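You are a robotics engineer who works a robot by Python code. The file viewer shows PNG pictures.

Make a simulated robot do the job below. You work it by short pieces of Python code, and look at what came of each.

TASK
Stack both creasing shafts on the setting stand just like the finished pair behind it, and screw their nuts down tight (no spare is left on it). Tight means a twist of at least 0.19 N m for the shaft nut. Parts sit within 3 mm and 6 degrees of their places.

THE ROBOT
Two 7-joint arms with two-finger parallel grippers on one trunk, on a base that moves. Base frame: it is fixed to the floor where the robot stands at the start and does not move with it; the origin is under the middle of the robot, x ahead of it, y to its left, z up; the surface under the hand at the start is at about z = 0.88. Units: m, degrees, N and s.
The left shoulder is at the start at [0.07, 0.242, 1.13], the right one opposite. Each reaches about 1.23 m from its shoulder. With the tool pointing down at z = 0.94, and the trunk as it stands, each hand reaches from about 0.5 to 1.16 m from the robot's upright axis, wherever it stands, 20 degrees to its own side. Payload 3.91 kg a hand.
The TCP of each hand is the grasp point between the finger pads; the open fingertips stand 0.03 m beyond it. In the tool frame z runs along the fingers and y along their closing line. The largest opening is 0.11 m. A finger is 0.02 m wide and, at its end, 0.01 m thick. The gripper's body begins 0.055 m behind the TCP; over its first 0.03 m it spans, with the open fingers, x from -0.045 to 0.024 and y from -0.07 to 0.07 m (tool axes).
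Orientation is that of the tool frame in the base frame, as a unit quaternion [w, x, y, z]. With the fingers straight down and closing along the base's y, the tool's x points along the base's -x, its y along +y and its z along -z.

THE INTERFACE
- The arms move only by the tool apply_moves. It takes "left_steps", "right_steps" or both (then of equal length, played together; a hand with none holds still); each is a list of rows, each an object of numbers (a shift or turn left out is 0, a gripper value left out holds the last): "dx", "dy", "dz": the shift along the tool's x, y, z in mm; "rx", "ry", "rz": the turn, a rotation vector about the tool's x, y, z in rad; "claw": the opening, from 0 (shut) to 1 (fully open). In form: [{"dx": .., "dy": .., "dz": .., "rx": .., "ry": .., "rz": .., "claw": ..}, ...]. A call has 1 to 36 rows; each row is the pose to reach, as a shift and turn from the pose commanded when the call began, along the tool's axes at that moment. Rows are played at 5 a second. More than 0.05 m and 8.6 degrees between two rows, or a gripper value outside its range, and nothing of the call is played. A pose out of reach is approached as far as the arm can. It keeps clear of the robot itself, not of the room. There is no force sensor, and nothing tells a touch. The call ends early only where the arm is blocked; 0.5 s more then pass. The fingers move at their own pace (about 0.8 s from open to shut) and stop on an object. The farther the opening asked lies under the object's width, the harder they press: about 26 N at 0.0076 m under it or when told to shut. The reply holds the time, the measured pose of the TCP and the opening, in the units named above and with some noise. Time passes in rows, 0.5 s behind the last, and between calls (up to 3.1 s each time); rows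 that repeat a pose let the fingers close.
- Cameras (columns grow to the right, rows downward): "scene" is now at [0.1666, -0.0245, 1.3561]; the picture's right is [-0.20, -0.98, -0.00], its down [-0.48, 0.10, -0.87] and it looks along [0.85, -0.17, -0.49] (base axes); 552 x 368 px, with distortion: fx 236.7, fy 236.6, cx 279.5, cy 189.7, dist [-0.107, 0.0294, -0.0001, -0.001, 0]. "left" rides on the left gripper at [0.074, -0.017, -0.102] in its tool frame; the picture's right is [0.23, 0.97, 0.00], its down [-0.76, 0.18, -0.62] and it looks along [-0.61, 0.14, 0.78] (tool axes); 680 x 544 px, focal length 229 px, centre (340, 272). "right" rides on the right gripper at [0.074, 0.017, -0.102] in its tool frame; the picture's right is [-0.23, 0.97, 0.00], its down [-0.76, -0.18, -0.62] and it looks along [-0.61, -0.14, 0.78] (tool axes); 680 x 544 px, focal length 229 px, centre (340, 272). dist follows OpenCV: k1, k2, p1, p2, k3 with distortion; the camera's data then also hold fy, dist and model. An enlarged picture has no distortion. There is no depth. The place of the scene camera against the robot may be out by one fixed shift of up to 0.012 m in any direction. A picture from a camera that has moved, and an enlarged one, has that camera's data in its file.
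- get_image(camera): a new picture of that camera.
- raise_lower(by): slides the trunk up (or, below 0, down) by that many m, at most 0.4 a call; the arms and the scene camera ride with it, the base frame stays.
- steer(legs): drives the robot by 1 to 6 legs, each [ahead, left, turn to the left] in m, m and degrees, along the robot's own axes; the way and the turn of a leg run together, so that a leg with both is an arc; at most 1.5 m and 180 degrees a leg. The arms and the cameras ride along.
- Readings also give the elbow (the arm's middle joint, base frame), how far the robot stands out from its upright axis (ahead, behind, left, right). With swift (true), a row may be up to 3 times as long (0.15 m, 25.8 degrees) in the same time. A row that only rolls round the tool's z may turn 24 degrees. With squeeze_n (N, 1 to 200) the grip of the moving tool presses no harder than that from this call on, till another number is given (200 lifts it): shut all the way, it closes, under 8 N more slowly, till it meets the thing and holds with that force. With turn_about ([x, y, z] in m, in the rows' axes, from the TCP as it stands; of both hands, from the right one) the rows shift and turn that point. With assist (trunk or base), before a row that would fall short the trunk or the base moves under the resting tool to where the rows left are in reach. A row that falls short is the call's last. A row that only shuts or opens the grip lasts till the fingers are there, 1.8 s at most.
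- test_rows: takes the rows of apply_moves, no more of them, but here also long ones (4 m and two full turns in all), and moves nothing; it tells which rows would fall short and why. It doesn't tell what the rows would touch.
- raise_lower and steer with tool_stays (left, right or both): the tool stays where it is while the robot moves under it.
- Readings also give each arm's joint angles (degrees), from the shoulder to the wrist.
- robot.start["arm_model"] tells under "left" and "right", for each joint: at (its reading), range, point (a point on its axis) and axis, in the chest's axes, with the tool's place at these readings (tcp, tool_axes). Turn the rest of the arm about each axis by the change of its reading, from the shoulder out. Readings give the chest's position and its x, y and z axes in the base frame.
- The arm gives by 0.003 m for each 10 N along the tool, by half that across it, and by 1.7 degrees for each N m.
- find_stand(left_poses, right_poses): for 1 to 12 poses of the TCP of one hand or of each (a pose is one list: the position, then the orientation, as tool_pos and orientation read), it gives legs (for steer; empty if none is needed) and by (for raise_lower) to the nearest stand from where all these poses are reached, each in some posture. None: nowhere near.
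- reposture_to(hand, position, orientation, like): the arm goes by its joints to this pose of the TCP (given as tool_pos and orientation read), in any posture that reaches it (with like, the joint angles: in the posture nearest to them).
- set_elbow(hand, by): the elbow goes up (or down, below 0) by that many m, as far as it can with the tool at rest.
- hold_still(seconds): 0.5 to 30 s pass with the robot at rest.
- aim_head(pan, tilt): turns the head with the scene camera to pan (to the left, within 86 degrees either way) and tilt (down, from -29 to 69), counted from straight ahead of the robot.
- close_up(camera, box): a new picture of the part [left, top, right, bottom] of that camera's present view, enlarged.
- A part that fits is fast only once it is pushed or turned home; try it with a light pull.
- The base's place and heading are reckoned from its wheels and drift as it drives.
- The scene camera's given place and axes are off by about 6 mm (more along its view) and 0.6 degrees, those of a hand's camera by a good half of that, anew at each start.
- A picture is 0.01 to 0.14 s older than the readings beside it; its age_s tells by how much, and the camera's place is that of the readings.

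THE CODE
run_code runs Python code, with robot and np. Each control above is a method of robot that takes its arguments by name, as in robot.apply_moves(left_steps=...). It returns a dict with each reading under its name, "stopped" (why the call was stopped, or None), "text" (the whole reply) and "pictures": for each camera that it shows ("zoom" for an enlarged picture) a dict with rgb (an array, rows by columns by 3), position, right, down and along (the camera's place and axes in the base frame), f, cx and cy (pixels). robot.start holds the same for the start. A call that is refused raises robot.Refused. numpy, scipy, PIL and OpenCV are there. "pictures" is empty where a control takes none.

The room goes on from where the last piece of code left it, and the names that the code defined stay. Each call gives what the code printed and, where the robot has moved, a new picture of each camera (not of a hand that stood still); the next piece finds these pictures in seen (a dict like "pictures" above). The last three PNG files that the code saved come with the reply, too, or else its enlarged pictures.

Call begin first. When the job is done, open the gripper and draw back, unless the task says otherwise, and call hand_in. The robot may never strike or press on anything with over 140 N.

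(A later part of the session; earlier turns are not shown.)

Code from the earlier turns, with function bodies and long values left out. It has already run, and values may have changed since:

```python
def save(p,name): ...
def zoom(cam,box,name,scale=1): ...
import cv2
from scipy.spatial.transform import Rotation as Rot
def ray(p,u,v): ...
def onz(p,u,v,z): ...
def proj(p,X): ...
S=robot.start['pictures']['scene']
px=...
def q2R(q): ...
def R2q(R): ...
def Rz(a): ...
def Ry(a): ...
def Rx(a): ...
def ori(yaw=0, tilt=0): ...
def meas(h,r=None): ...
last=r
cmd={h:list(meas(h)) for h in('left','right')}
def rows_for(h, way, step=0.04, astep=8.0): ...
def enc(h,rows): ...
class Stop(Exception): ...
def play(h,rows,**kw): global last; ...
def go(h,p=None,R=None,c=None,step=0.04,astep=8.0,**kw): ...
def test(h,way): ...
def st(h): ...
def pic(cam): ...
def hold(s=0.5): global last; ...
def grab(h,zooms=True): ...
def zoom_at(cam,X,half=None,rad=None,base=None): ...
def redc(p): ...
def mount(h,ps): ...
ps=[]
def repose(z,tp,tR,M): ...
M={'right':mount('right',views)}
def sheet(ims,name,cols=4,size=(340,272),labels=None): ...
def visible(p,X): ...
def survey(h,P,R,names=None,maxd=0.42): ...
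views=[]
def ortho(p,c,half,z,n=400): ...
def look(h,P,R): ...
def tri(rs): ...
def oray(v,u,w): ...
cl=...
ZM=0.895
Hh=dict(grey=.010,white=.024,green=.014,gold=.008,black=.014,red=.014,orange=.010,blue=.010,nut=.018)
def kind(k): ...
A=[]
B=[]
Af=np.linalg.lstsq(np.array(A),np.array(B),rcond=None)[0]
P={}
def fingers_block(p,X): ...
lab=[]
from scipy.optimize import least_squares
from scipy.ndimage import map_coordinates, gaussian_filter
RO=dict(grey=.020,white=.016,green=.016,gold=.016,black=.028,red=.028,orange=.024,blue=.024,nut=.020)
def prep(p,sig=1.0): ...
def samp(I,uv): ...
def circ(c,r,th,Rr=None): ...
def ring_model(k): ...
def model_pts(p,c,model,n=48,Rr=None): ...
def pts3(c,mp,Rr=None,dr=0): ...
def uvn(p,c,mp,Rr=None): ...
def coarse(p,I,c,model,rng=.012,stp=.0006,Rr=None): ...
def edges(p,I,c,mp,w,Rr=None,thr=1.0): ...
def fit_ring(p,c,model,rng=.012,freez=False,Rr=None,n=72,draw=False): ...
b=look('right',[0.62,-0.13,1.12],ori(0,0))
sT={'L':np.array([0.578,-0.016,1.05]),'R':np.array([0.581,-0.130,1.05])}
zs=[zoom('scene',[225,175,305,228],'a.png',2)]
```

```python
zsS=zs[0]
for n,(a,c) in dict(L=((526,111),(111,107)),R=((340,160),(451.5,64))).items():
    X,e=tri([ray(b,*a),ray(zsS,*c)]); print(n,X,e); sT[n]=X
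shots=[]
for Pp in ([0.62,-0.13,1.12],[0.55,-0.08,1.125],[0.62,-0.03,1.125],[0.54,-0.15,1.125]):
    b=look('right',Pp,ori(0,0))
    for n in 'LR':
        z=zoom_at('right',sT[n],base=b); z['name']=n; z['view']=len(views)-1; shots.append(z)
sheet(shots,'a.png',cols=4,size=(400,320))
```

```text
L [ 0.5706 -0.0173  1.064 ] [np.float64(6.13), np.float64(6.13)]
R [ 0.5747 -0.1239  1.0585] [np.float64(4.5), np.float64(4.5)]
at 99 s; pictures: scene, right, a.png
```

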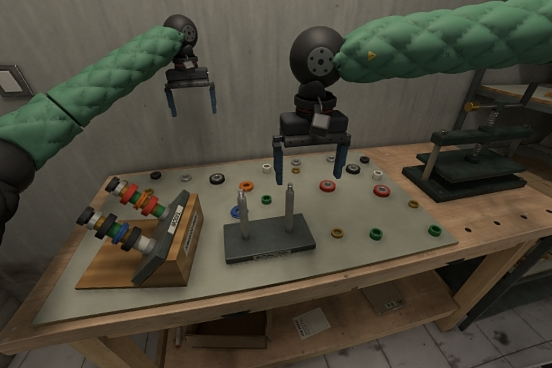

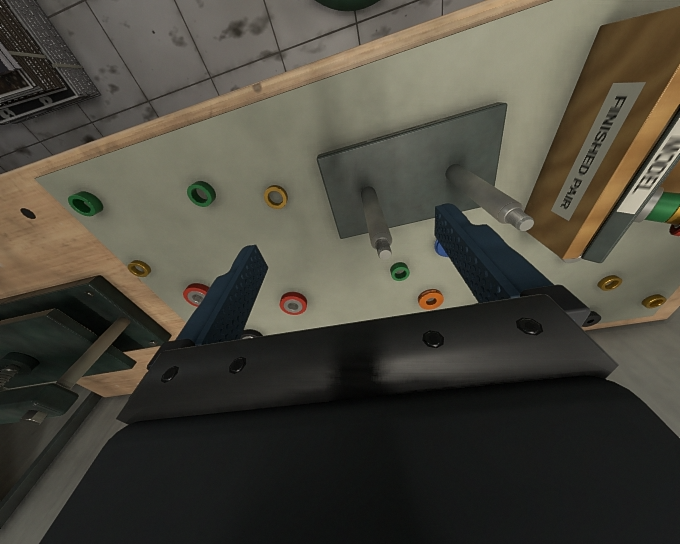

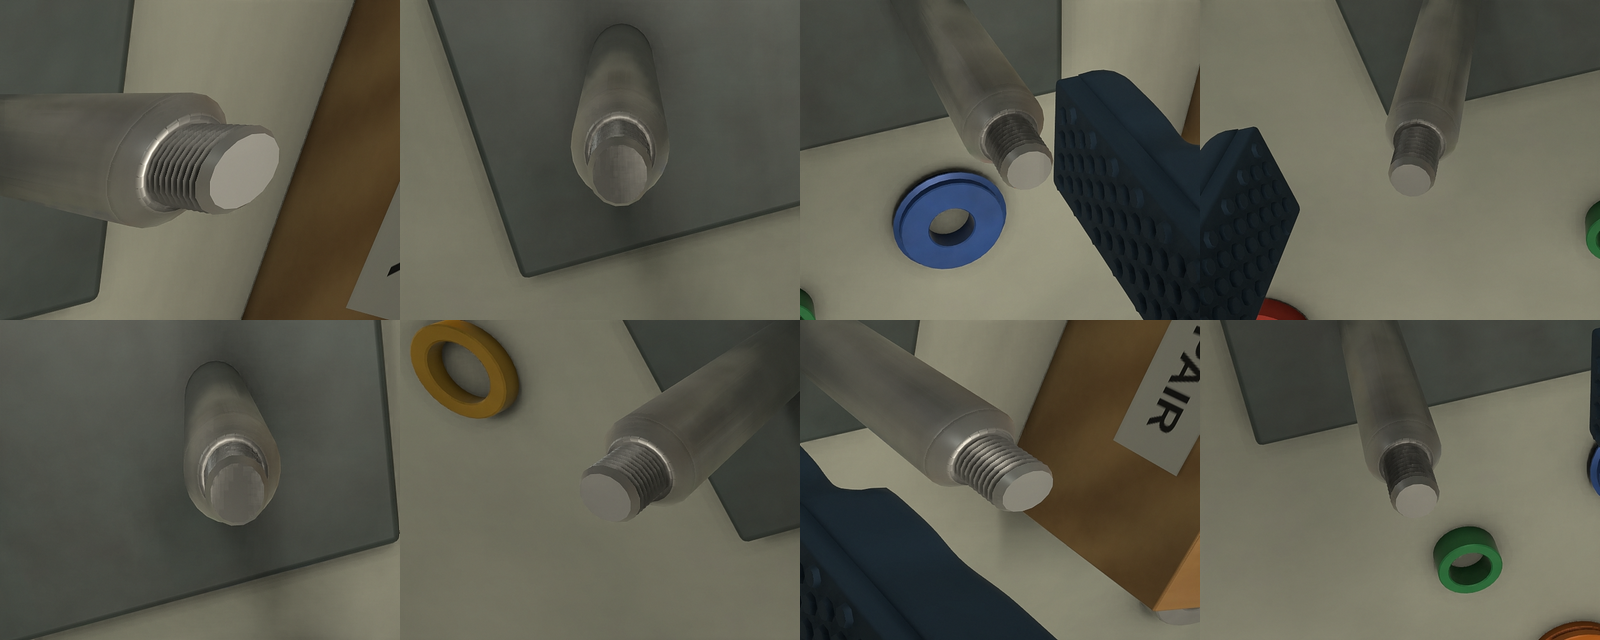

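```python
cs=[(243,171),(220,172),(228,171),(211,179),(236,169),(207,174),(230,171),(214,180)]
for n in 'LR':
    X,e=tri([ray(z,c[0]*1.7,c[1]*1.7) for z,c in zip(shots,cs) if z['name']==n]); print(n,X,e); sT[n]=X
polyR=[np.array([(0,544),(40,544),(118,420),(150,350),(180,335),(235,250),(255,243),(270,262),(255,335),(478,303),(433,238),(433,204),(455,202),(505,235),(560,285),(590,305),(620,375),(680,470),(680,544)]).reshape(-1,1,2)]
polyL=[np.array([(0,544),(0,490),(105,360),(100,320),(130,280),(190,235),(240,200),(258,207),(256,240),(205,295),(425,322),(411,260),(425,241),(460,268),(505,335),(545,395),(620,510),(620,544)]).reshape(-1,1,2)]
def clear(h,p,X,r):
    poly=(polyR if h=='right' else polyL)[0]
    if (X-p['position'])@p['along']<.04: return False
    U=proj(p,circ(X,r,np.linspace(0,6.28,12)))
    return all(4<u<676 and 4<v<540 and cv2.pointPolygonTest(poly,(float(u),float(v)),True)<-1 for u,v in U)
OB=[]
def collect(h,Pp,R,names=None,maxd=.40,show=None):
    b=look(h,Pp,R); b['hand']=h
    for k in names or P:
        if np.linalg.norm(P[k]-b['position'])<maxd and clear(h,b,P[k],RO[kind(k)]+.004) and (b['position'][2]-P[k][2])/np.linalg.norm(P[k]-b['position'])>.68:
            z=zoom_at(h,P[k],rad=.06,base=b)
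            c,info=fit_ring(z,P[k],ring_model(k),draw=True)
            o,d=z['position'],(c-z['position']); Rc=np.stack([z['right'],z['down'],z['along']],1); dc=Rc.T@d
            OB.append(dict(k=k,view=len(views)-1,dc=dc/np.linalg.norm(dc),c=c,h=h,info=info))
    return b
n0=len(OB)
go('right',[0.70,-0.28,1.14])
for Pp,yw,tl in (([0.74,-0.30,1.08],0,0),([0.76,-0.33,1.08],-60,0),([0.78,-0.35,1.08],-120,0),([0.76,-0.33,1.10],-180,0),([0.76,-0.33,1.10],-180,-25),([0.76,-0.33,1.10],-90,-25),([0.76,-0.33,1.10],0,-25),([0.76,-0.33,1.05],25,0)):
    collect('right',Pp,ori(yw,tl)); st('right')
for o in OB[n0:]: print(o['k'],o['view'],o['c'],{a:b for a,b in o['info'].items() if a!='im'})
sheet([o['info']['im'] for o in OB[n0:n0+30]],'a.png',cols=6,size=(272,218),labels=[o['k'] for o in OB[n0:]])
```

```text
L [ 0.5734 -0.0115  1.0659] [np.float64(0.14), np.float64(0.26), np.float64(0.43), np.float64(0.28)]
R [ 0.5767 -0.1208  1.0645] [np.float64(0.66), np.float64(0.38), np.float64(0.5), np.float64(0.91)]
right pos [ 0.7414 -0.3011  1.0817] err mm [ 1.4 -1.1  1.7] deg [ 0.   -0.23 -0.  ] gap 0.1099 J [-50.1, 129.6, 54.2, 107.6, -68.2, 79.8, -132.5] elb [0.3645, -0.6421, 1.3504] chest [0.0118, -0.0016, 1.1316] base [-0.0046, 0.0007, 0.2]
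right pos [ 0.7578 -0.3288  1.0821] err mm [-2.2  1.2  2.1] deg [ 0.1  -0.06  0.25] gap 0.1099 J [-45.1, 131.6, 46.1, 104.7, -64.7, 76.5, -78.1] elb [0.359, -0.6292, 1.3784] chest [0.0119, -0.0023, 1.1291] base [-0.0046, 0.0007, 0.2]
right pos [ 0.7755 -0.3507  1.0833] err mm [-4.5 -0.7  3.3] deg [ 0.02 -0.26 -0.25] gap 0.1099 J [-41.1, 134.8, 38.1, 101.7, -60.4, 72.4, -23.1] elb [0.3512, -0.6113, 1.4088] chest [0.0129, -0.0019, 1.1289] base [-0.0046, 0.0007, 0.2]
right pos [ 0.755  -0.33    1.1042] err mm [-5.   0.   4.2] deg [ 0.34 -0.11  0.11] gap 0.1099 J [-37.9, 136.0, 36.9, 104.2, -57.9, 72.2, 38.0] elb [0.3411, -0.6036, 1.4333] chest [0.0127, -0.0017, 1.1288] base [-0.0046, 0.0007, 0.2]
right pos [ 0.7555 -0.3295  1.1036] err mm [-4.5  0.5  3.6] deg [ 0.02 -0.07 -0.11] gap 0.1099 J [-31.2, 132.3, 31.9, 115.6, -81.6, 52.7, 53.9] elb [0.2913, -0.6295, 1.4376] chest [0.0121, -0.0008, 1.1288] base [-0.0046, 0.0007, 0.2]
right pos [ 0.7553 -0.3278  1.1034] err mm [-4.7  2.2  3.4] deg [ 0.16 -0.04  0.16] gap 0.1099 J [-49.9, 122.4, 53.8, 102.8, -50.0, 69.7, -57.1] elb [0.3247, -0.6828, 1.3135] chest [0.0121, -0.0021, 1.1284] base [-0.0046, 0.0007, 0.2]
right pos [ 0.7548 -0.3285  1.1031] err mm [-5.2  1.5  3.1] deg [-0.27 -0.18 -0.17] gap 0.1099 J [-53.6, 135.1, 53.4, 92.9, -50.6, 99.9, -142.0] elb [0.4107, -0.6014, 1.3547] chest [0.0126, -0.0008, 1.13] base [-0.0046, 0.0007, 0.2]
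right pos [ 0.7559 -0.3293  1.0507] err mm [-4.1  0.7  0.7] deg [ 0.14 -0.09 -0.18] gap 0.1099 J [-53.4, 127.7, 54.9, 105.7, -71.0, 79.6, -159.8] elb [0.3648, -0.6532, 1.3217] chest [0.0121, -0.0015, 1.1284] base [-0.0046, 0.0007, 0.2]
grey3 14 [ 0.9583 -0.2393  0.905 ] {'sc': 4.42, 'ok': 0.58, 'med': 0.115}
white2 14 [ 0.7922 -0.5069  0.919 ] {'sc': 5.81, 'ok': 0.46, 'med': 0.109}
green1 14 [ 0.7348 -0.0866  0.909 ] {'sc': 4.89, 'ok': 0.47, 'med': 0.139}
gold1 14 [ 0.8968 -0.223   0.903 ] {'sc': 5.34, 'ok': 0.52, 'med': 0.105}
gold3 14 [ 0.6233 -0.5436  0.903 ] {'sc': 4.32, 'ok': 0.32, 'med': 0.095}
red1 14 [ 0.7696 -0.3026  0.909 ] {'sc': 6.12, 'ok': 0.61, 'med': 0.081}
red2 14 [ 0.706  -0.4752  0.909 ] {'sc': 5.93, 'ok': 0.56, 'med': 0.119}
grey3 15 [ 0.96   -0.2397  0.905 ] {'sc': 3.71, 'ok': 0.47, 'med': 0.096}
white2 15 [ 0.7934 -0.5078  0.919 ] {'sc': 6.06, 'ok': 0.4, 'med': 0.137}
green3 15 [ 0.5293 -0.3514  0.909 ] {'sc': 5.14, 'ok': 0.44, 'med': 0.139}
gold1 15 [ 0.8991 -0.2234  0.903 ] {'sc': 4.79, 'ok': 0.51, 'med': 0.08}
black2 15 [ 0.8619 -0.4424  0.909 ] {'sc': 5.02, 'ok': 0.6, 'med': 0.133}
red1 15 [ 0.7715 -0.3025  0.909 ] {'sc': 6.18, 'ok': 0.61, 'med': 0.121}
grey4 16 [ 0.9531 -0.3886  0.905 ] {'sc': 2.29, 'ok': 0.17, 'med': 0.113}
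green2 16 [ 0.985  -0.4509  0.909 ] {'sc': 2.52, 'ok': 0.22, 'med': 0.094}
gold2 16 [ 0.5576 -0.2533  0.903 ] {'sc': 6.08, 'ok': 0.5, 'med': 0.096}
red1 16 [ 0.7725 -0.3043  0.909 ] {'sc': 6.07, 'ok': 0.52, 'med': 0.12}
red2 16 [ 0.7082 -0.4768  0.909 ] {'sc': 6.21, 'ok': 0.56, 'med': 0.111}
nut2 16 [ 0.9196 -0.5215  0.913 ] {'sc': 5.48, 'ok': 0.41, 'med': 0.139}
white1 17 [ 0.9138 -0.1175  0.919 ] {'sc': 5.12, 'ok': 0.44, 'med': 0.15}
white2 17 [ 0.7908 -0.5091  0.919 ] {'sc': 5.54, 'ok': 0.38, 'med': 0.09}
gold1 17 [ 0.8957 -0.2256  0.903 ] {'sc': 5.72, 'ok': 0.57, 'med': 0.089}
red1 17 [ 0.7692 -0.3061  0.909 ] {'sc': 6.09, 'ok': 0.45, 'med': 0.102}
grey3 18 [ 0.9543 -0.2427  0.905 ] {'sc': 4.11, 'ok': 0.51, 'med': 0.096}
grey4 18 [ 0.9533 -0.3938  0.905 ] {'sc': 4.41, 'ok': 0.42, 'med': 0.191}
white2 18 [ 0.7892 -0.5094  0.919 ] {'sc': 5.72, 'ok': 0.4, 'med': 0.092}
gold1 18 [ 0.8939 -0.2264  0.903 ] {'sc': 5.55, 'ok': 0.63, 'med': 0.132}
black2 18 [ 0.8567 -0.4448  0.909 ] {'sc': 5.9, 'ok': 0.5, 'med': 0.072}
red1 18 [ 0.7672 -0.3068  0.909 ] {'sc': 6.06, 'ok': 0.47, 'med': 0.108}
nut2 18 [ 0.9143 -0.5239  0.913 ] {'sc': 4.18, 'ok': 0.32, 'med': 0.117}
grey3 19 [ 0.9594 -0.2423  0.905 ] {'sc': 3.74, 'ok': 0.47, 'med': 0.104}
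green1 19 [ 0.7375 -0.0895  0.909 ] {'sc': 4.95, 'ok': 0.49, 'med': 0.117}
gold1 19 [ 0.8989 -0.2255  0.903 ] {'sc': 5.54, 'ok': 0.62, 'med': 0.13}
gold2 19 [ 0.56   -0.2539  0.903 ] {'sc': 6.24, 'ok': 0.5, 'med': 0.085}
red1 19 [ 0.7729 -0.305   0.909 ] {'sc': 5.87, 'ok': 0.39, 'med': 0.088}
green1 20 [ 0.7362 -0.0856  0.909 ] {'sc': 5.07, 'ok': 0.54, 'med': 0.125}
green3 20 [ 0.5294 -0.3508  0.909 ] {'sc': 5.43, 'ok': 0.52, 'med': 0.137}
gold2 20 [ 0.559  -0.2507  0.903 ] {'sc': 6.04, 'ok': 0.48, 'med': 0.069}
red1 20 [ 0.771  -0.3023  0.909 ] {'sc': 6.09, 'ok': 0.46, 'med': 0.094}
red2 20 [ 0.7079 -0.4739  0.909 ] {'sc': 6.02, 'ok': 0.58, 'med': 0.039}
grey4 21 [ 0.9569 -0.39    0.905 ] {'sc': 3.16, 'ok': 0.55, 'med': 0.209}
white2 21 [ 0.7901 -0.5058  0.919 ] {'sc': 5.48, 'ok': 0.47, 'med': 0.087}
green1 21 [ 0.7335 -0.0835  0.909 ] {'sc': 5.31, 'ok': 0.4, 'med': 0.116}
gold1 21 [ 0.8965 -0.2211  0.903 ] {'sc': 5.41, 'ok': 0.54, 'med': 0.1}
red1 21 [ 0.7679 -0.3014  0.909 ] {'sc': 6.25, 'ok': 0.66, 'med': 0.096}
red2 21 [ 0.7038 -0.474   0.909 ] {'sc': 5.84, 'ok': 0.49, 'med': 0.122}
at 123 s; pictures: scene, right, a.png
```

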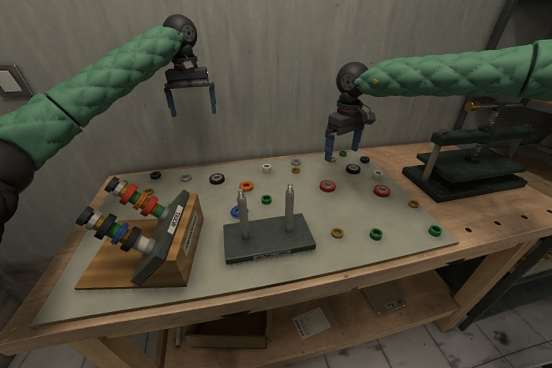

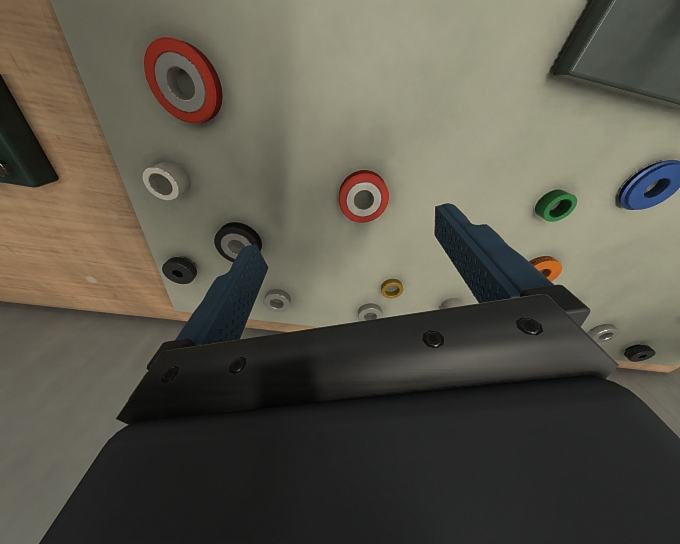

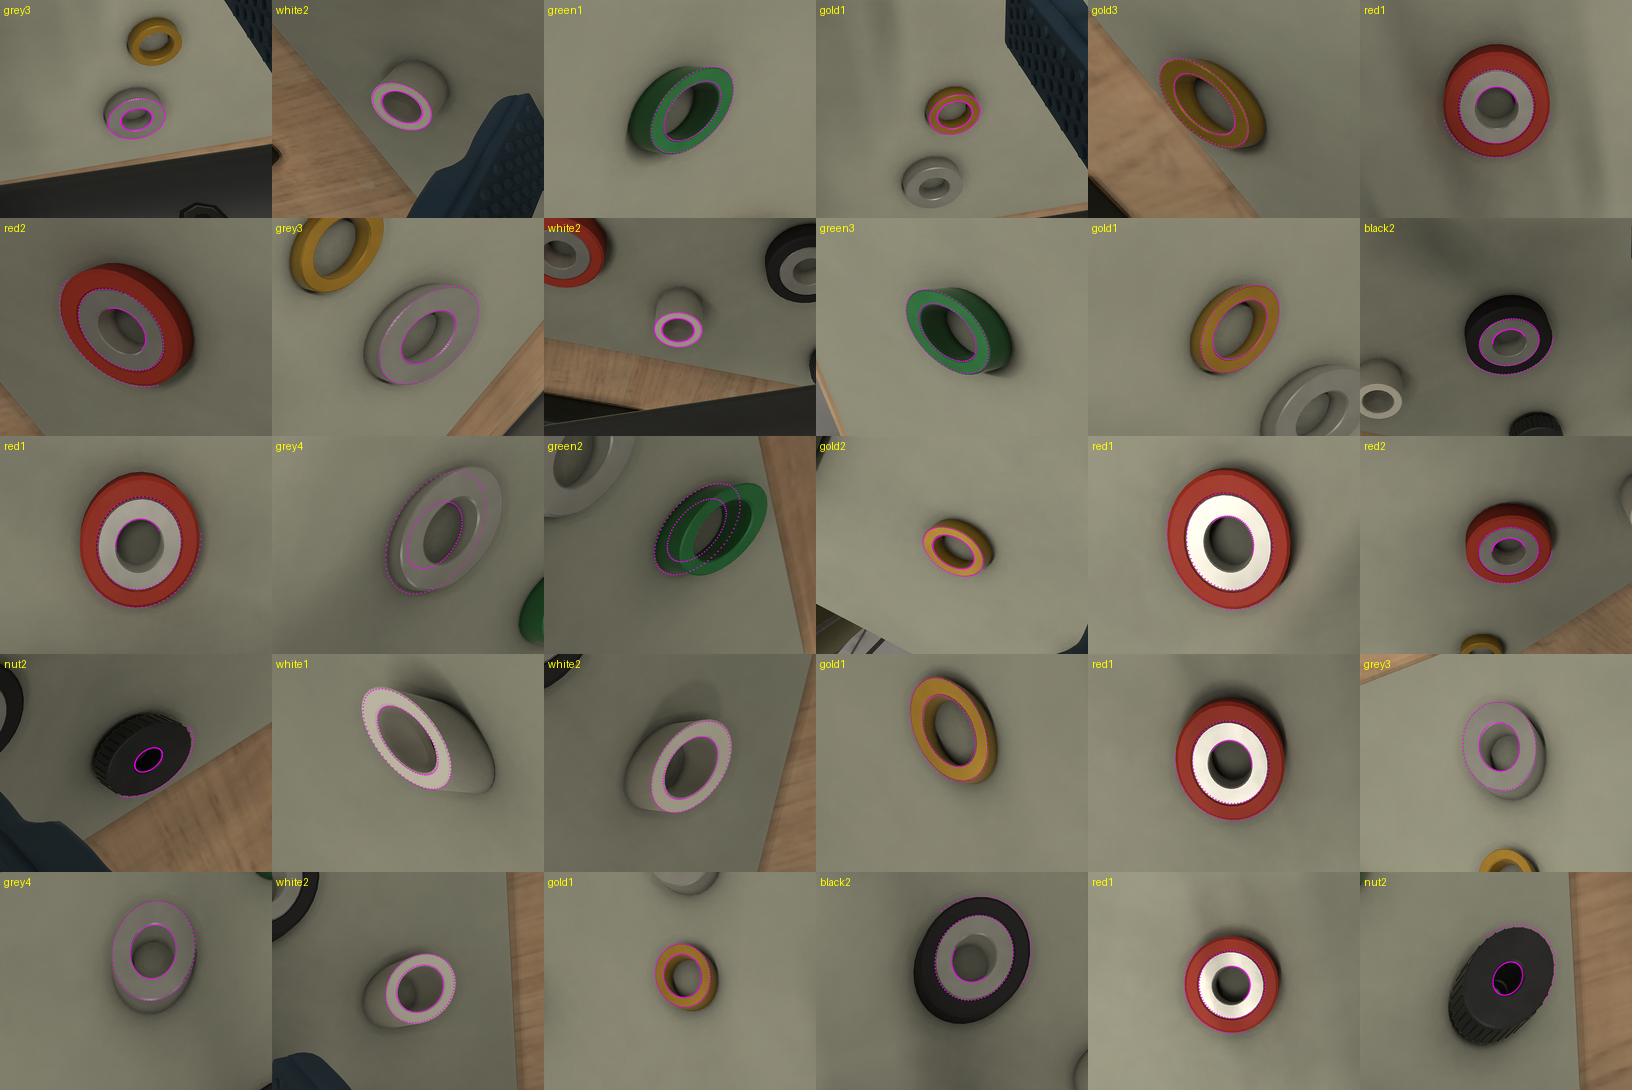

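```python
def edges(p,I,c,mp,w,Rr=None,thr=1.0):
    uv,n=uvn(p,c,mp,Rr); return edges_uv(I,uv,n,w,thr)
def edges_uv(I,uv,n,w,thr=1.0):
    w=np.ceil(w*2)/2; t=np.arange(-w-1,w+1.01,.5)
    Pf=samp(I,uv[:,None]+n[:,None]*t[None,:,None]); G=np.linalg.norm(Pf[:,2:]-Pf[:,:-2],axis=-1); t=t[1:-1]
    lm=(G[:,1:-1]>=G[:,:-2])&(G[:,1:-1]>=G[:,2:])
    Gw=(G*np.exp(-.5*(t/(w*.9))**2))[:,1:-1]*lm; j=Gw.argmax(1)+1; i=np.arange(len(j))
    a,b,c_=G[i,j-1],G[i,j],G[i,j+1]; ok=(b>=a)&(b>=c_)&(b>thr)
    off=t[j]+np.where(ok,.25*(a-c_)/np.minimum(a-2*b+c_,-1e-6),0)
    H_,W_=I.shape[:2]; ok&=(uv[:,0]>3)&(uv[:,0]<W_-4)&(uv[:,1]>3)&(uv[:,1]<H_-4)
    return uv+n*off[:,None],n,ok
def Rcam(p): return np.stack([p['right'],p['down'],p['along']],1)
M['right']=mount('right',[v for v in views]+ps); print(M['right'])
M0={'right':(np.array([.074,.0172,-.1018]),M['right'][1])}
def tcp_est(p,h):
    # mean of the TCP reading and the one implied by the picture's camera data
    tp,tR=p['tcp']; R2=Rcam(p)@M0[h][1].T
    Rm=Rot.from_matrix(np.array([tR,R2])).mean().as_matrix()
    return (tp+(p['position']-Rm@M0[h][0]))/2,Rm
def BA(h,OBs,sp=.0006,sr=.1):
    vs=sorted({o['view'] for o in OBs}); ks=sorted({o['k'] for o in OBs}); T={v:tcp_est(views[v],h) for v in vs}
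    def un(x):
        mt=M0[h][0]+x[:3]/1000; mR=Rot.from_rotvec(np.radians(x[3:6])).as_matrix()@M0[h][1]
        V={v:(T[v][0]+x[6+6*i:9+6*i]/1000,Rot.from_rotvec(np.radians(x[9+6*i:12+6*i])).as_matrix()@T[v][1]) for i,v in enumerate(vs)}
        n=6+6*len(vs); K={k:PP[k]+x[n+3*i:n+3*i+3]/1000 for i,k in enumerate(ks)}
        return mt,mR,V,K
    PP={k:(P[k] if k in P else sT[k]).copy() for k in ks}
    def f(x):
        mt,mR,V,K=un(x); r=[]
        for o in OBs:
            tp,tR=V[o['view']]; d=(tR@mR).T@(K[o['k']]-tp-tR@mt); L=np.linalg.norm(d)
            r+=list(np.cross(d/L,o['dc'])*L*1000/.2)
        n=6+6*len(vs); w=x[6:n].reshape(-1,6)
        return np.r_[r,x[:3]/3,x[3:6]/.4,(w[:,:3]/(sp*1000)).ravel(),(w[:,3:]/sr).ravel(),x[n:].reshape(-1,3)[:,2]/3]
    x0=np.zeros(6+6*len(vs)+3*len(ks)); s=least_squares(f,x0,loss='soft_l1',f_scale=2)
    C=np.linalg.pinv(s.jac.T@s.jac); print('mount',s.x[:6],'+-',np.sqrt(np.diag(C))[:6])
    print('res',(np.linalg.norm(s.fun[:3*len(OBs)].reshape(-1,3),axis=1)*.2).round(2)); print('views',s.x[6:6+6*len(vs)].reshape(-1,6).round(2))
    return un(s.x)
good=[o for o in OB if o['info']['sc']>3.5]
for z,c in zip(shots,cs):
    o,d=ray(z,c[0]*1.7,c[1]*1.7); good.append(dict(k=z['name'],view=z['view'],dc=Rcam(z).T@d,h='right'))
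mt,mR,V,K=BA('right',good)
for k in K: print(k,K[k])
```

```text
(array([ 0.0739,  0.0176, -0.1014]), array([[-0.2265, -0.7621, -0.6065],
       [ 0.974 , -0.177 , -0.1414],
       [ 0.0004, -0.6228,  0.7824]]), array([0.0009, 0.0009, 0.0009]))
mount [-0.6917 -3.2391  2.8125 -0.1087  0.1257 -0.0767] +- [0.6875 0.4833 1.3279 0.0758 0.0848 0.166 ]
res [0.05 0.06 0.03 0.13 0.   0.16 0.07 0.09 0.15 0.09 0.2  0.1  0.2  0.04 0.1  0.07 0.04 0.   0.01 0.06 0.05 0.1  0.   0.1  0.11 0.09 0.15 0.04 0.24 0.08 0.21
 0.07 0.31 0.12 0.09 0.08 0.38 0.22 0.03 0.06 0.04 0.14 0.07 0.12 0.15 0.06 0.05 0.05 0.06 0.16 0.2 ]
views [[ 0.1  -0.24  0.33 -0.    0.    0.06]
 [ 0.11 -0.11  0.31  0.01 -0.01 -0.02]
 [-0.38 -0.1   0.23 -0.02  0.02 -0.  ]
 [ 0.15  0.47 -0.66 -0.    0.01 -0.04]
 [-0.35  0.58  0.24  0.05 -0.01  0.01]
 [ 0.24 -0.1   0.07 -0.    0.07  0.07]
 [-0.32 -0.42  0.14 -0.03  0.01 -0.02]
 [-0.11 -0.13 -0.14 -0.03  0.03 -0.03]
 [ 0.77  0.13 -0.3  -0.01 -0.03 -0.07]
 [-0.45  0.02  0.22  0.03 -0.01 -0.03]
 [-0.45  0.43 -0.09 -0.02  0.01  0.06]
 [ 0.89 -0.48 -0.06  0.   -0.06  0.02]]
L [ 0.5739 -0.0142  1.0621]
R [ 0.5774 -0.124   1.0605]
black2 [ 0.8586 -0.4414  0.9091]
gold1 [ 0.8954 -0.2246  0.9029]
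gold2 [ 0.5595 -0.2536  0.905 ]
gold3 [ 0.6246 -0.5425  0.903 ]
green1 [ 0.7344 -0.0893  0.9093]
green3 [ 0.5288 -0.3528  0.9081]
grey3 [ 0.9552 -0.241   0.9057]
grey4 [ 0.9546 -0.3908  0.905 ]
nut2 [ 0.9169 -0.5215  0.9106]
red1 [ 0.7697 -0.3039  0.9071]
red2 [ 0.7064 -0.4749  0.9087]
white1 [ 0.9133 -0.1176  0.919 ]
white2 [ 0.7912 -0.5053  0.9194]
at 123 s; pictures: none, as the robot has not moved
```

```python
MC={'right':(mt,mR)}
for k in K:
    if k in P: P[k][:2]=K[k][:2]
    else: sT[k]=K[k].copy()
def toolcam(z,h):
    z2=dict(z); z2['position']=MC[h][0].copy(); z2['right'],z2['down'],z2['along']=MC[h][1].T; return z2
def sync(h,a=1.0):
    p,R=meas(h); cmd[h][0]=cmd[h][0]+a*(p-cmd[h][0]); cmd[h][1]=Rot.from_rotvec(a*Rot.from_matrix(R@cmd[h][1].T).as_rotvec()).as_matrix()@cmd[h][1]
sync('right')
go('right',[0.72,-0.38,1.08],ori(0,0))
def mark(im,uv,col=(255,0,255),r=2):
    for u,v in np.atleast_2d(uv): cv2.circle(im,(int(round(u*8)),int(round(v*8))),int(r*8),col,-1,cv2.LINE_AA,3)
ims=[];FZ=[]
for c in (0.6,0.3,0.0):
    go('right',c=c); hold(0.5); g=last['right_finger_gap']
    z=robot.close_up(camera='right',box=[255,165,455,325])['pictures']['zoom']; zt=toolcam(z,'right'); zt['gap']=g; FZ.append(zt); im=z['rgb'].copy()
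    mark(im,proj(zt,[[x,s*g/2,zz] for x in(-.01,.01) for s in(-1,1) for zz in(.03,0)]))
    ims.append(im); print(g)
go('right',c=0.7)
sheet(ims,'a.png',cols=2,size=(680,544))
```

```text
0.0664
0.0334
0.0
at 129 s; pictures: scene, right, a.png
```

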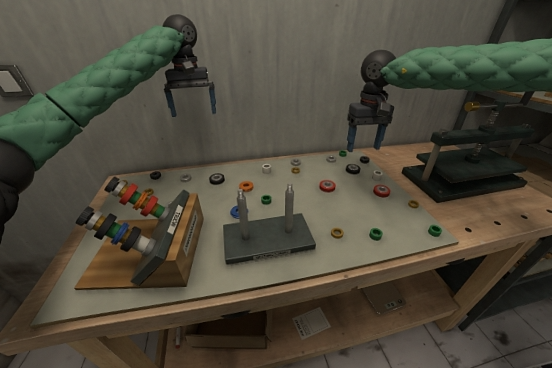

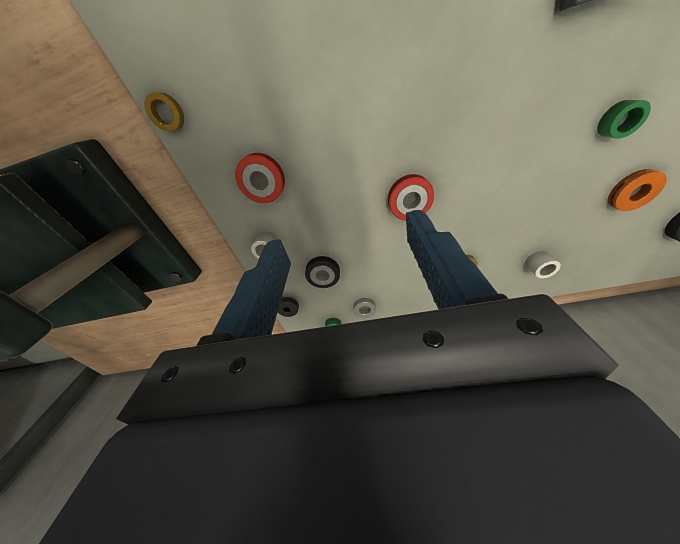

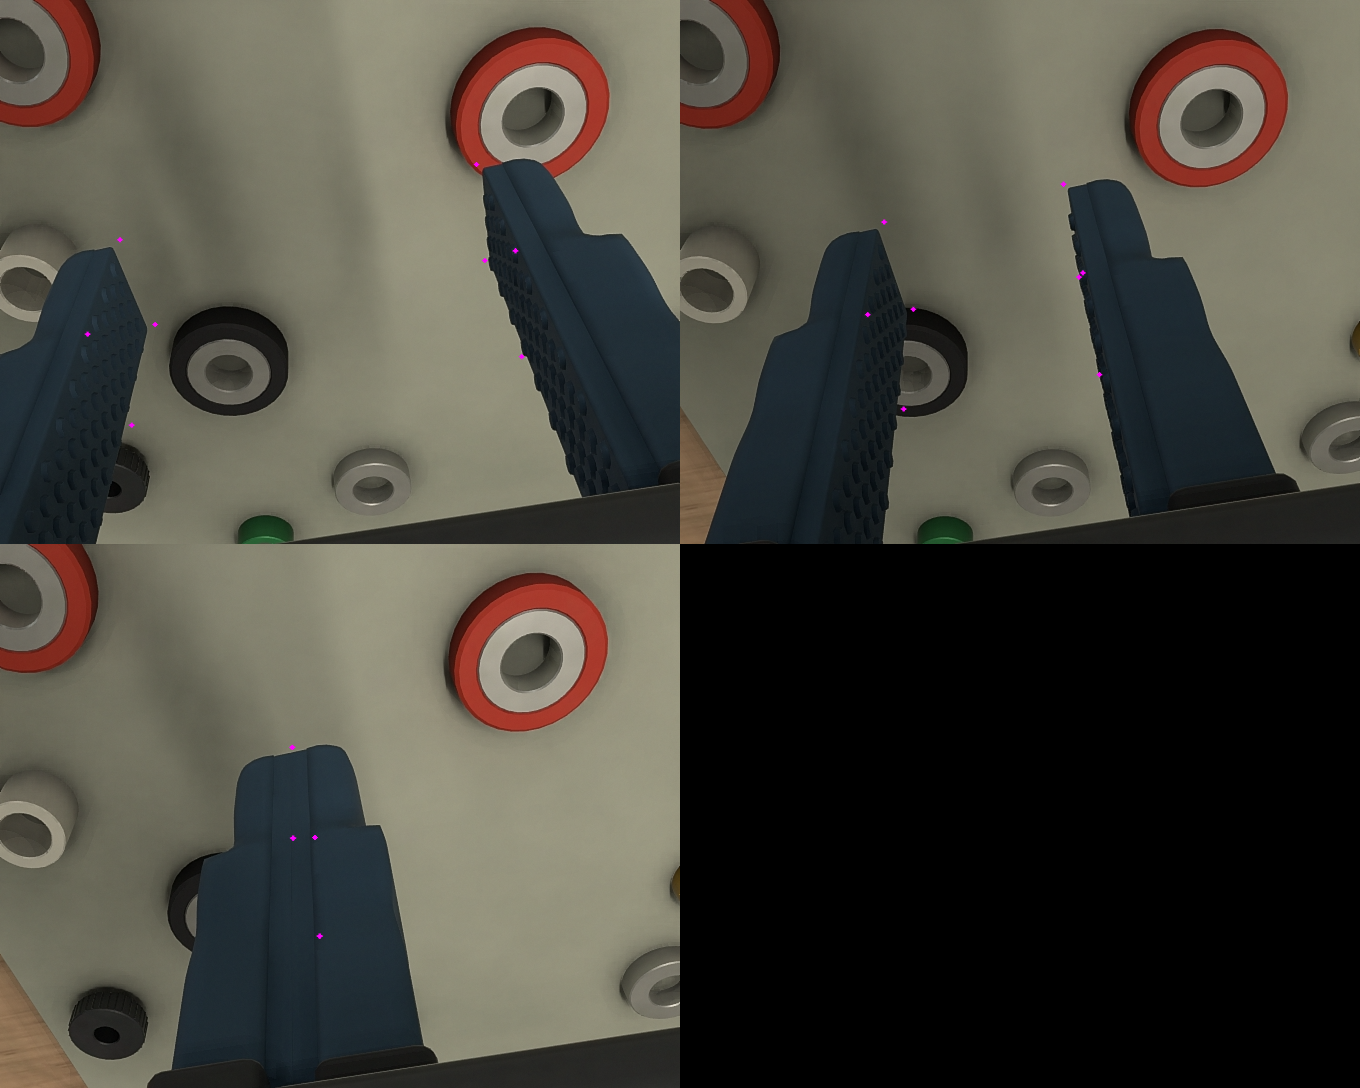

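```python
r=robot.set_elbow(hand='left',by=0.2); last=r; print(r['text']); sync('left'); st('left')
```

```text
time: 131.1
left_tool_pos: [0.9103, 0.1011, 1.1594]
left_orientation: [-0.001, 0.0, 1.0, 0.001]
left_finger_gap: 0.1101
left_joint angles: [119.2, 24.2, -113.5, 75.3, 117.9, -86.9, 44.8]
left_elbow: [0.5197, 0.4327, 1.3651]
right_tool_pos: [0.7198, -0.3793, 1.0826]
right_orientation: [-0.001, -0.001, 1.0, -0.001]
right_finger_gap: 0.0767
right_joint angles: [-46.9, 122.5, 51.4, 108.3, -70.0, 82.9, -138.1]
right_elbow: [0.318, -0.6839, 1.3259]
trunk travel left (down, up): [-0.575, 0.365]
robot x, y, heading: [-0.0046, 0.0007, 0.2]
stands out: [0.968, 0.27, 0.528, 0.784]
chest position: [0.0103, -0.0024, 1.1285]
chest axes: [[1.0, 0.0001, -0.0096], [-0.0001, 1.0, 0.0027], [0.0096, -0.0027, 1.0]]
head pan, tilt: [-11.4, 35.0]
left pos [0.9103 0.1011 1.1594] err mm [0. 0. 0.] deg [0. 0. 0.] gap 0.1101 J [119.2, 24.2, -113.5, 75.3, 117.9, -86.9, 44.8] elb [0.5197, 0.4327, 1.3651] chest [0.0103, -0.0024, 1.1285] base [-0.0046, 0.0007, 0.2]
at 131 s; pictures: scene
```

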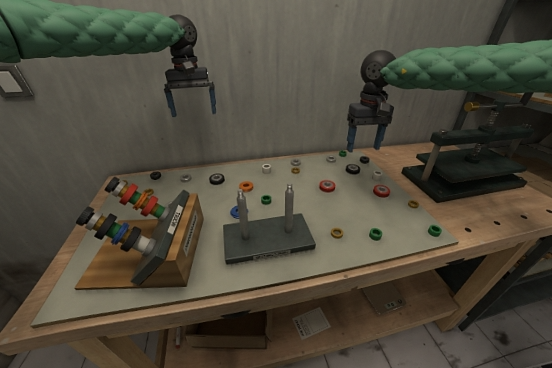

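```python
n0=len(OB); nv=len(views)
for Pp,yw,tl in (([0.88,0.10,1.12],0,0),([0.87,0.25,1.12],0,0),([0.87,0.20,1.12],60,0),([0.86,0.12,1.12],120,0),([0.86,0.10,1.12],60,-25),([0.84,0.05,1.12],0,-25),([0.85,0.08,1.10],-60,0),([0.85,0.05,1.10],-100,0),([0.80,0.0,1.08],-30,0),([0.88,0.05,1.05],0,0)):
    collect('left',Pp,ori(yw,tl)); st('left'); sync('left',.5)
for o in OB[n0:]: print(o['k'],o['view'],o['c'],{a:b for a,b in o['info'].items() if a!='im'})
sheet([o['info']['im'] for o in OB[n0:n0+48]],'a.png',cols=8,size=(204,163),labels=[o['k']+' %d'%o['view'] for o in OB[n0:]])
```

```text
left pos [0.8806 0.1044 1.1207] err mm [0.6 4.4 0.7] deg [ 0.11  0.11 -0.  ] gap 0.1101 J [118.7, 27.1, -114.3, 82.7, 116.2, -83.7, 48.7] elb [0.5119, 0.4603, 1.359] chest [0.0119, -0.002, 1.1297] base [-0.0046, 0.0007, 0.2]
left pos [0.8714 0.2518 1.1211] err mm [1.4 1.8 1.1] deg [ 0.    0.   -0.11] gap 0.1101 J [120.6, 38.6, -116.6, 85.9, 113.6, -85.4, 40.8] elb [0.4591, 0.5526, 1.3416] chest [0.011, -0.0017, 1.1283] base [-0.0046, 0.0007, 0.2]
left pos [0.8676 0.1984 1.1185] err mm [-2.4 -1.6 -1.5] deg [ 0.11 -0.2   0.1 ] gap 0.1101 J [124.6, 33.3, -123.0, 86.8, 118.8, -80.2, 102.9] elb [0.4679, 0.5123, 1.3801] chest [0.0106, -0.0014, 1.1286] base [-0.0046, 0.0007, 0.2]
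left pos [0.8595 0.1194 1.119 ] err mm [-0.5 -0.6 -1. ] deg [-0.1   0.06 -0.  ] gap 0.1101 J [126.9, 26.1, -126.3, 86.8, 124.4, -76.2, 165.9] elb [0.4822, 0.4518, 1.4117] chest [0.0098, -0.0025, 1.1288] base [-0.0046, 0.0007, 0.2]
left pos [0.8601 0.101  1.1192] err mm [ 0.1  1.  -0.8] deg [-0.09  0.07  0.27] gap 0.1101 J [112.4, 32.7, -107.0, 81.4, 133.2, -81.6, 103.8] elb [0.5137, 0.5027, 1.2984] chest [0.0111, -0.0022, 1.1291] base [-0.0046, 0.0007, 0.2]
left pos [0.8383 0.0482 1.1203] err mm [-1.7 -1.8  0.3] deg [ 0.2  -0.04 -0.16] gap 0.1101 J [109.5, 22.0, -102.8, 74.0, 127.7, -105.4, 52.4] elb [0.559, 0.4104, 1.2907] chest [0.0116, -0.0037, 1.1259] base [-0.0046, 0.0007, 0.2]
left pos [0.8516 0.0795 1.1   ] err mm [ 1.6 -0.5  0. ] deg [-0.26  0.02 -0.16] gap 0.1101 J [106.7, 30.1, -96.6, 87.6, 104.1, -92.0, -3.2] elb [0.5388, 0.484, 1.2656] chest [0.0111, -0.0019, 1.1316] base [-0.0046, 0.0007, 0.2]
left pos [0.8481 0.0512 1.1002] err mm [-1.9  1.2  0.2] deg [-0.1  -0.24 -0.14] gap 0.1101 J [105.2, 27.9, -94.0, 87.1, 102.6, -93.2, -41.0] elb [0.5477, 0.462, 1.2583] chest [0.0114, -0.0022, 1.1304] base [-0.0046, 0.0007, 0.2]
left pos [0.8007 0.0021 1.0798] err mm [ 0.7  2.1 -0.2] deg [ 0.14  0.08 -0.02] gap 0.1101 J [108.5, 25.6, -99.2, 92.7, 106.2, -88.1, 35.4] elb [0.5491, 0.4401, 1.2827] chest [0.0114, -0.0026, 1.128] base [-0.0046, 0.0007, 0.2]
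left pos [0.8779 0.0498 1.0497] err mm [-2.1 -0.2 -0.3] deg [ 0.   -0.23  0.11] gap 0.1101 J [107.3, 25.6, -103.2, 83.6, 105.4, -85.9, 56.0] elb [0.5538, 0.4411, 1.2711] chest [0.0115, -0.0025, 1.1277] base [-0.0046, 0.0007, 0.2]
grey1 22 [0.9208 0.1787 0.905 ] {'sc': 4.43, 'ok': 0.92, 'med': 0.291}
grey2 22 [0.7625 0.2021 0.905 ] {'sc': 2.83, 'ok': 0.76, 'med': 0.312}
white1 22 [ 0.9112 -0.1131  0.919 ] {'sc': 4.91, 'ok': 0.81, 'med': 0.196}
gold4 22 [0.8556 0.2846 0.903 ] {'sc': 2.86, 'ok': 0.76, 'med': 0.227}
black1 22 [0.8864 0.0672 0.909 ] {'sc': 4.85, 'ok': 0.94, 'med': 0.158}
orange 22 [ 0.8226 -0.0307  0.905 ] {'sc': 5.61, 'ok': 0.84, 'med': 0.05}
grey1 23 [0.9209 0.1798 0.905 ] {'sc': 5.11, 'ok': 0.88, 'med': 0.063}
gold4 23 [0.8544 0.2882 0.903 ] {'sc': 2.52, 'ok': 0.65, 'med': 0.243}
gold5 23 [0.9309 0.4011 0.903 ] {'sc': 3.52, 'ok': 0.7, 'med': 0.275}
black1 23 [0.886  0.0677 0.909 ] {'sc': 4.53, 'ok': 0.79, 'med': 0.186}
nut1 23 [0.953  0.2911 0.913 ] {'sc': 4.12, 'ok': 0.78, 'med': 0.209}
grey1 24 [0.9201 0.1782 0.905 ] {'sc': 4.77, 'ok': 0.85, 'med': 0.064}
grey2 24 [0.7616 0.2017 0.905 ] {'sc': 4.96, 'ok': 0.99, 'med': 0.065}
gold4 24 [0.8557 0.2883 0.903 ] {'sc': 3.27, 'ok': 0.71, 'med': 0.217}
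nut1 24 [0.9523 0.2884 0.913 ] {'sc': 4.59, 'ok': 0.74, 'med': 0.168}
grey1 25 [0.9201 0.1774 0.905 ] {'sc': 4.79, 'ok': 0.86, 'med': 0.061}
grey2 25 [0.762 0.201 0.905] {'sc': 5.0, 'ok': 0.94, 'med': 0.085}
green1 25 [ 0.7339 -0.0869  0.909 ] {'sc': 5.37, 'ok': 0.9, 'med': 0.256}
gold4 25 [0.8563 0.2866 0.903 ] {'sc': 3.18, 'ok': 0.63, 'med': 0.249}
black1 25 [0.886  0.0656 0.909 ] {'sc': 4.7, 'ok': 0.85, 'med': 0.191}
orange 25 [ 0.8214 -0.0323  0.905 ] {'sc': 5.82, 'ok': 0.99, 'med': 0.15}
blue 25 [ 0.6963 -0.0006  0.905 ] {'sc': 5.5, 'ok': 0.97, 'med': 0.167}
grey1 26 [0.9203 0.1773 0.905 ] {'sc': 4.72, 'ok': 0.79, 'med': 0.232}
white1 26 [ 0.9108 -0.1144  0.919 ] {'sc': 4.71, 'ok': 0.7, 'med': 0.142}
green1 26 [ 0.7352 -0.0858  0.909 ] {'sc': 5.41, 'ok': 1.0, 'med': 0.164}
black1 26 [0.8855 0.0659 0.909 ] {'sc': 5.09, 'ok': 0.97, 'med': 0.182}
orange 26 [ 0.8222 -0.0316  0.905 ] {'sc': 5.94, 'ok': 1.0, 'med': 0.089}
blue 26 [ 0.6974 -0.0001  0.905 ] {'sc': 5.62, 'ok': 0.94, 'med': 0.129}
grey1 27 [0.92   0.1759 0.905 ] {'sc': 4.61, 'ok': 0.99, 'med': 0.411}
grey2 27 [0.7617 0.2    0.905 ] {'sc': 4.74, 'ok': 0.97, 'med': 0.081}
green1 27 [ 0.7347 -0.088   0.909 ] {'sc': 5.74, 'ok': 1.0, 'med': 0.106}
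black1 27 [0.8859 0.0642 0.909 ] {'sc': 5.17, 'ok': 0.98, 'med': 0.142}
blue 27 [ 0.6965 -0.0021  0.905 ] {'sc': 5.61, 'ok': 0.92, 'med': 0.119}
grey1 28 [0.9214 0.1781 0.905 ] {'sc': 4.24, 'ok': 0.88, 'med': 0.127}
white1 28 [ 0.9112 -0.1136  0.919 ] {'sc': 5.8, 'ok': 0.92, 'med': 0.331}
green1 28 [ 0.7363 -0.0852  0.909 ] {'sc': 5.39, 'ok': 0.94, 'med': 0.154}
black1 28 [0.8869 0.066  0.909 ] {'sc': 4.7, 'ok': 0.9, 'med': 0.15}
blue 28 [0.6983 0.0002 0.905 ] {'sc': 5.25, 'ok': 0.94, 'med': 0.176}
nut1 28 [0.9535 0.289  0.913 ] {'sc': 4.2, 'ok': 0.76, 'med': 0.115}
white1 29 [ 0.911  -0.1145  0.919 ] {'sc': 6.2, 'ok': 0.9, 'med': 0.318}
green1 29 [ 0.7362 -0.0861  0.909 ] {'sc': 5.58, 'ok': 0.99, 'med': 0.179}
black1 29 [0.8863 0.0647 0.909 ] {'sc': 4.82, 'ok': 0.9, 'med': 0.091}
orange 29 [ 0.8226 -0.0323  0.905 ] {'sc': 5.74, 'ok': 1.0, 'med': 0.167}
grey1 30 [0.92   0.1759 0.905 ] {'sc': 3.3, 'ok': 0.88, 'med': 0.208}
grey2 30 [0.7618 0.1999 0.905 ] {'sc': 3.71, 'ok': 0.85, 'med': 0.212}
white1 30 [ 0.9098 -0.1164  0.919 ] {'sc': 6.08, 'ok': 0.83, 'med': 0.275}
green1 30 [ 0.7347 -0.0881  0.909 ] {'sc': 5.34, 'ok': 1.0, 'med': 0.083}
gold4 30 [0.8529 0.2844 0.903 ] {'sc': 2.62, 'ok': 0.56, 'med': 0.181}
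black1 30 [0.8855 0.0636 0.909 ] {'sc': 4.63, 'ok': 0.88, 'med': 0.124}
orange 30 [ 0.8211 -0.0336  0.905 ] {'sc': 5.48, 'ok': 0.85, 'med': 0.205}
blue 30 [ 0.6966 -0.0023  0.905 ] {'sc': 4.7, 'ok': 0.89, 'med': 0.144}
grey2 31 [0.7659 0.194  0.905 ] {'sc': 2.53, 'ok': 0.56, 'med': 0.257}
white1 31 [ 0.9107 -0.114   0.919 ] {'sc': 5.26, 'ok': 0.88, 'med': 0.189}
gold4 31 [0.8546 0.2853 0.903 ] {'sc': 2.88, 'ok': 0.59, 'med': 0.203}
black1 31 [0.886  0.0665 0.909 ] {'sc': 5.15, 'ok': 0.97, 'med': 0.135}
orange 31 [ 0.822  -0.0313  0.905 ] {'sc': 6.05, 'ok': 1.0, 'med': 0.148}
at 155 s; pictures: scene, left, a.png
```

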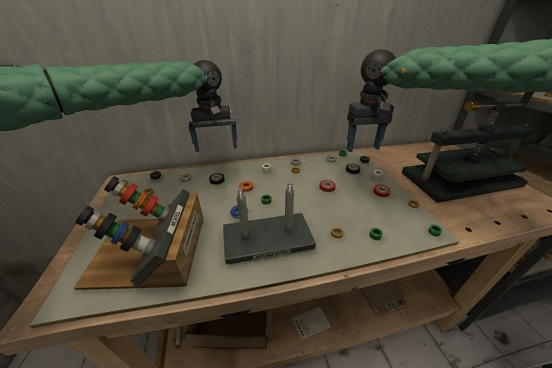

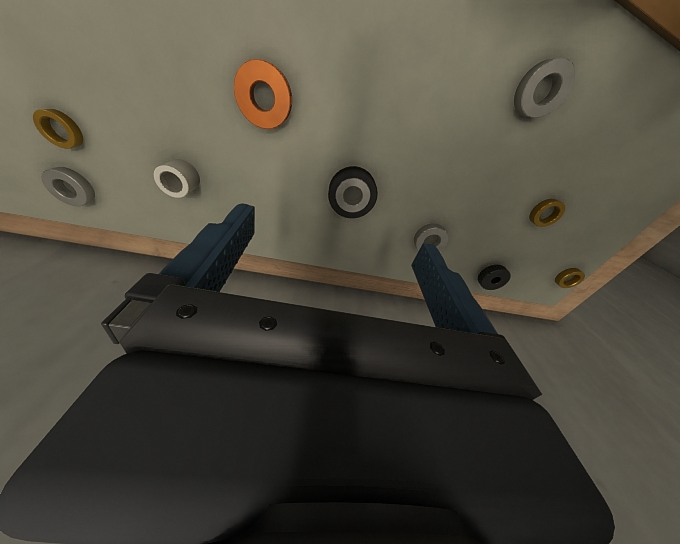

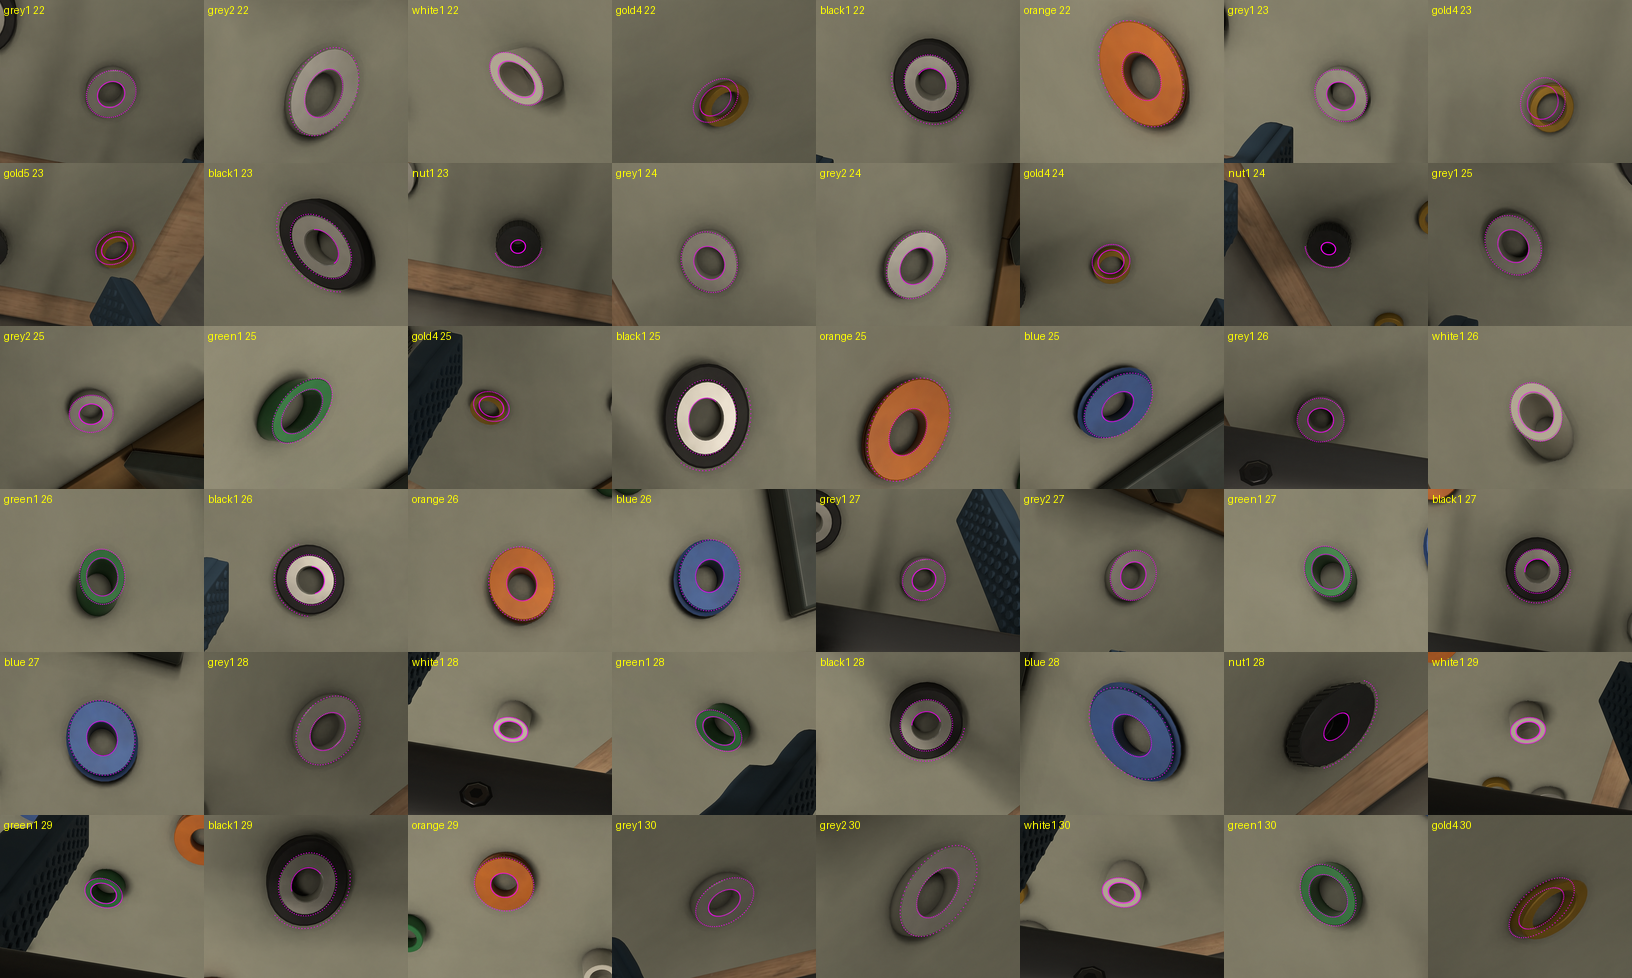

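```python
M['left']=mount('left',views[nv:]); print(M['left'])
M0['left']=(np.array([.074,-.0172,-.1018]),M['left'][1])
goodL=[o for o in OB[n0:] if o['info']['sc']>4.0]
mtL,mRL,V,K=BA('left',goodL)
MC['left']=(mtL,mRL)
for k in K: print(k,K[k],P[k]); 
for k in K:
    if k not in('green1','white1'): P[k][:2]=K[k][:2]
P['gold4'][:2]=[.858,.291]; P['gold5'][:2]=[.932,.403]; P['green2'][:2]=[.990,-.462]
RO['black']=.026
go('left',[0.86,0.12,1.20],ori(0,0)); sync('left')
b=look('left',[0.66,0.17,1.24],ori(0,0)); st('left')
```

```text
(array([ 0.0746, -0.017 , -0.1017]), array([[ 0.2277, -0.7617, -0.6065],
       [ 0.9737,  0.1784,  0.1415],
       [ 0.0004, -0.6228,  0.7823]]), array([0.0011, 0.0006, 0.0007]))
mount [ 2.4111 -0.3383 -1.9637  0.082  -0.2695 -0.2064] +- [0.5298 0.4815 1.0395 0.0746 0.0863 0.1489]
res [0.1  0.02 0.24 0.15 0.12 0.13 0.02 0.07 0.06 0.07 0.16 0.05 0.04 0.34 0.06 0.07 0.11 0.08 0.02 0.37 0.08 0.07 0.09 0.04 0.04 0.12 0.09 0.05 0.09 0.02 0.12
 0.1  0.09 0.12 0.04 0.09 0.1  0.09 0.05 0.13 0.35 0.04 0.08 0.14 0.04]
views [[-0.44 -0.23  0.15 -0.01  0.03 -0.04]
 [ 0.03 -0.37 -0.08 -0.05  0.01  0.06]
 [ 0.06  0.42  0.14  0.04 -0.01  0.01]
 [-0.58  0.18 -0.22  0.08  0.    0.02]
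 [-0.14 -0.52  0.35 -0.08  0.05 -0.03]
 [ 0.32  0.53 -0.17  0.06 -0.06 -0.05]
 [-0.29  0.03  0.02 -0.01  0.07 -0.02]
 [ 0.4   0.58  0.29  0.   -0.05  0.03]
 [ 0.44  0.08  0.06  0.02 -0.03 -0.  ]
 [ 0.16 -0.76 -0.36 -0.03 -0.    0.01]]
black1 [0.8866 0.0653 0.9087] [0.8864 0.058  0.909 ]
blue [ 0.6963 -0.0021  0.9046] [ 0.6934 -0.0026  0.905 ]
green1 [ 0.735  -0.0884  0.9089] [ 0.7344 -0.0893  0.909 ]
grey1 [0.921  0.1784 0.9045] [0.9121 0.1681 0.905 ]
grey2 [0.7611 0.2014 0.9051] [0.7599 0.1892 0.905 ]
nut1 [0.9539 0.2911 0.9105] [0.9526 0.284  0.913 ]
orange [ 0.8224 -0.0335  0.9044] [ 0.8275 -0.0421  0.905 ]
white1 [ 0.9124 -0.1168  0.9187] [ 0.9133 -0.1176  0.919 ]
left pos [0.6585 0.1729 1.2404] err mm [-1.5  2.9  0.4] deg [ 0.23 -0.23 -0.23] gap 0.1101 J [123.0, 45.9, -96.4, 110.4, 116.9, -98.2, 64.9] elb [0.4099, 0.6038, 1.3454] chest [0.0094, -0.0009, 1.1304] base [-0.0046, 0.0007, 0.2]
at 159 s; pictures: scene, left
```

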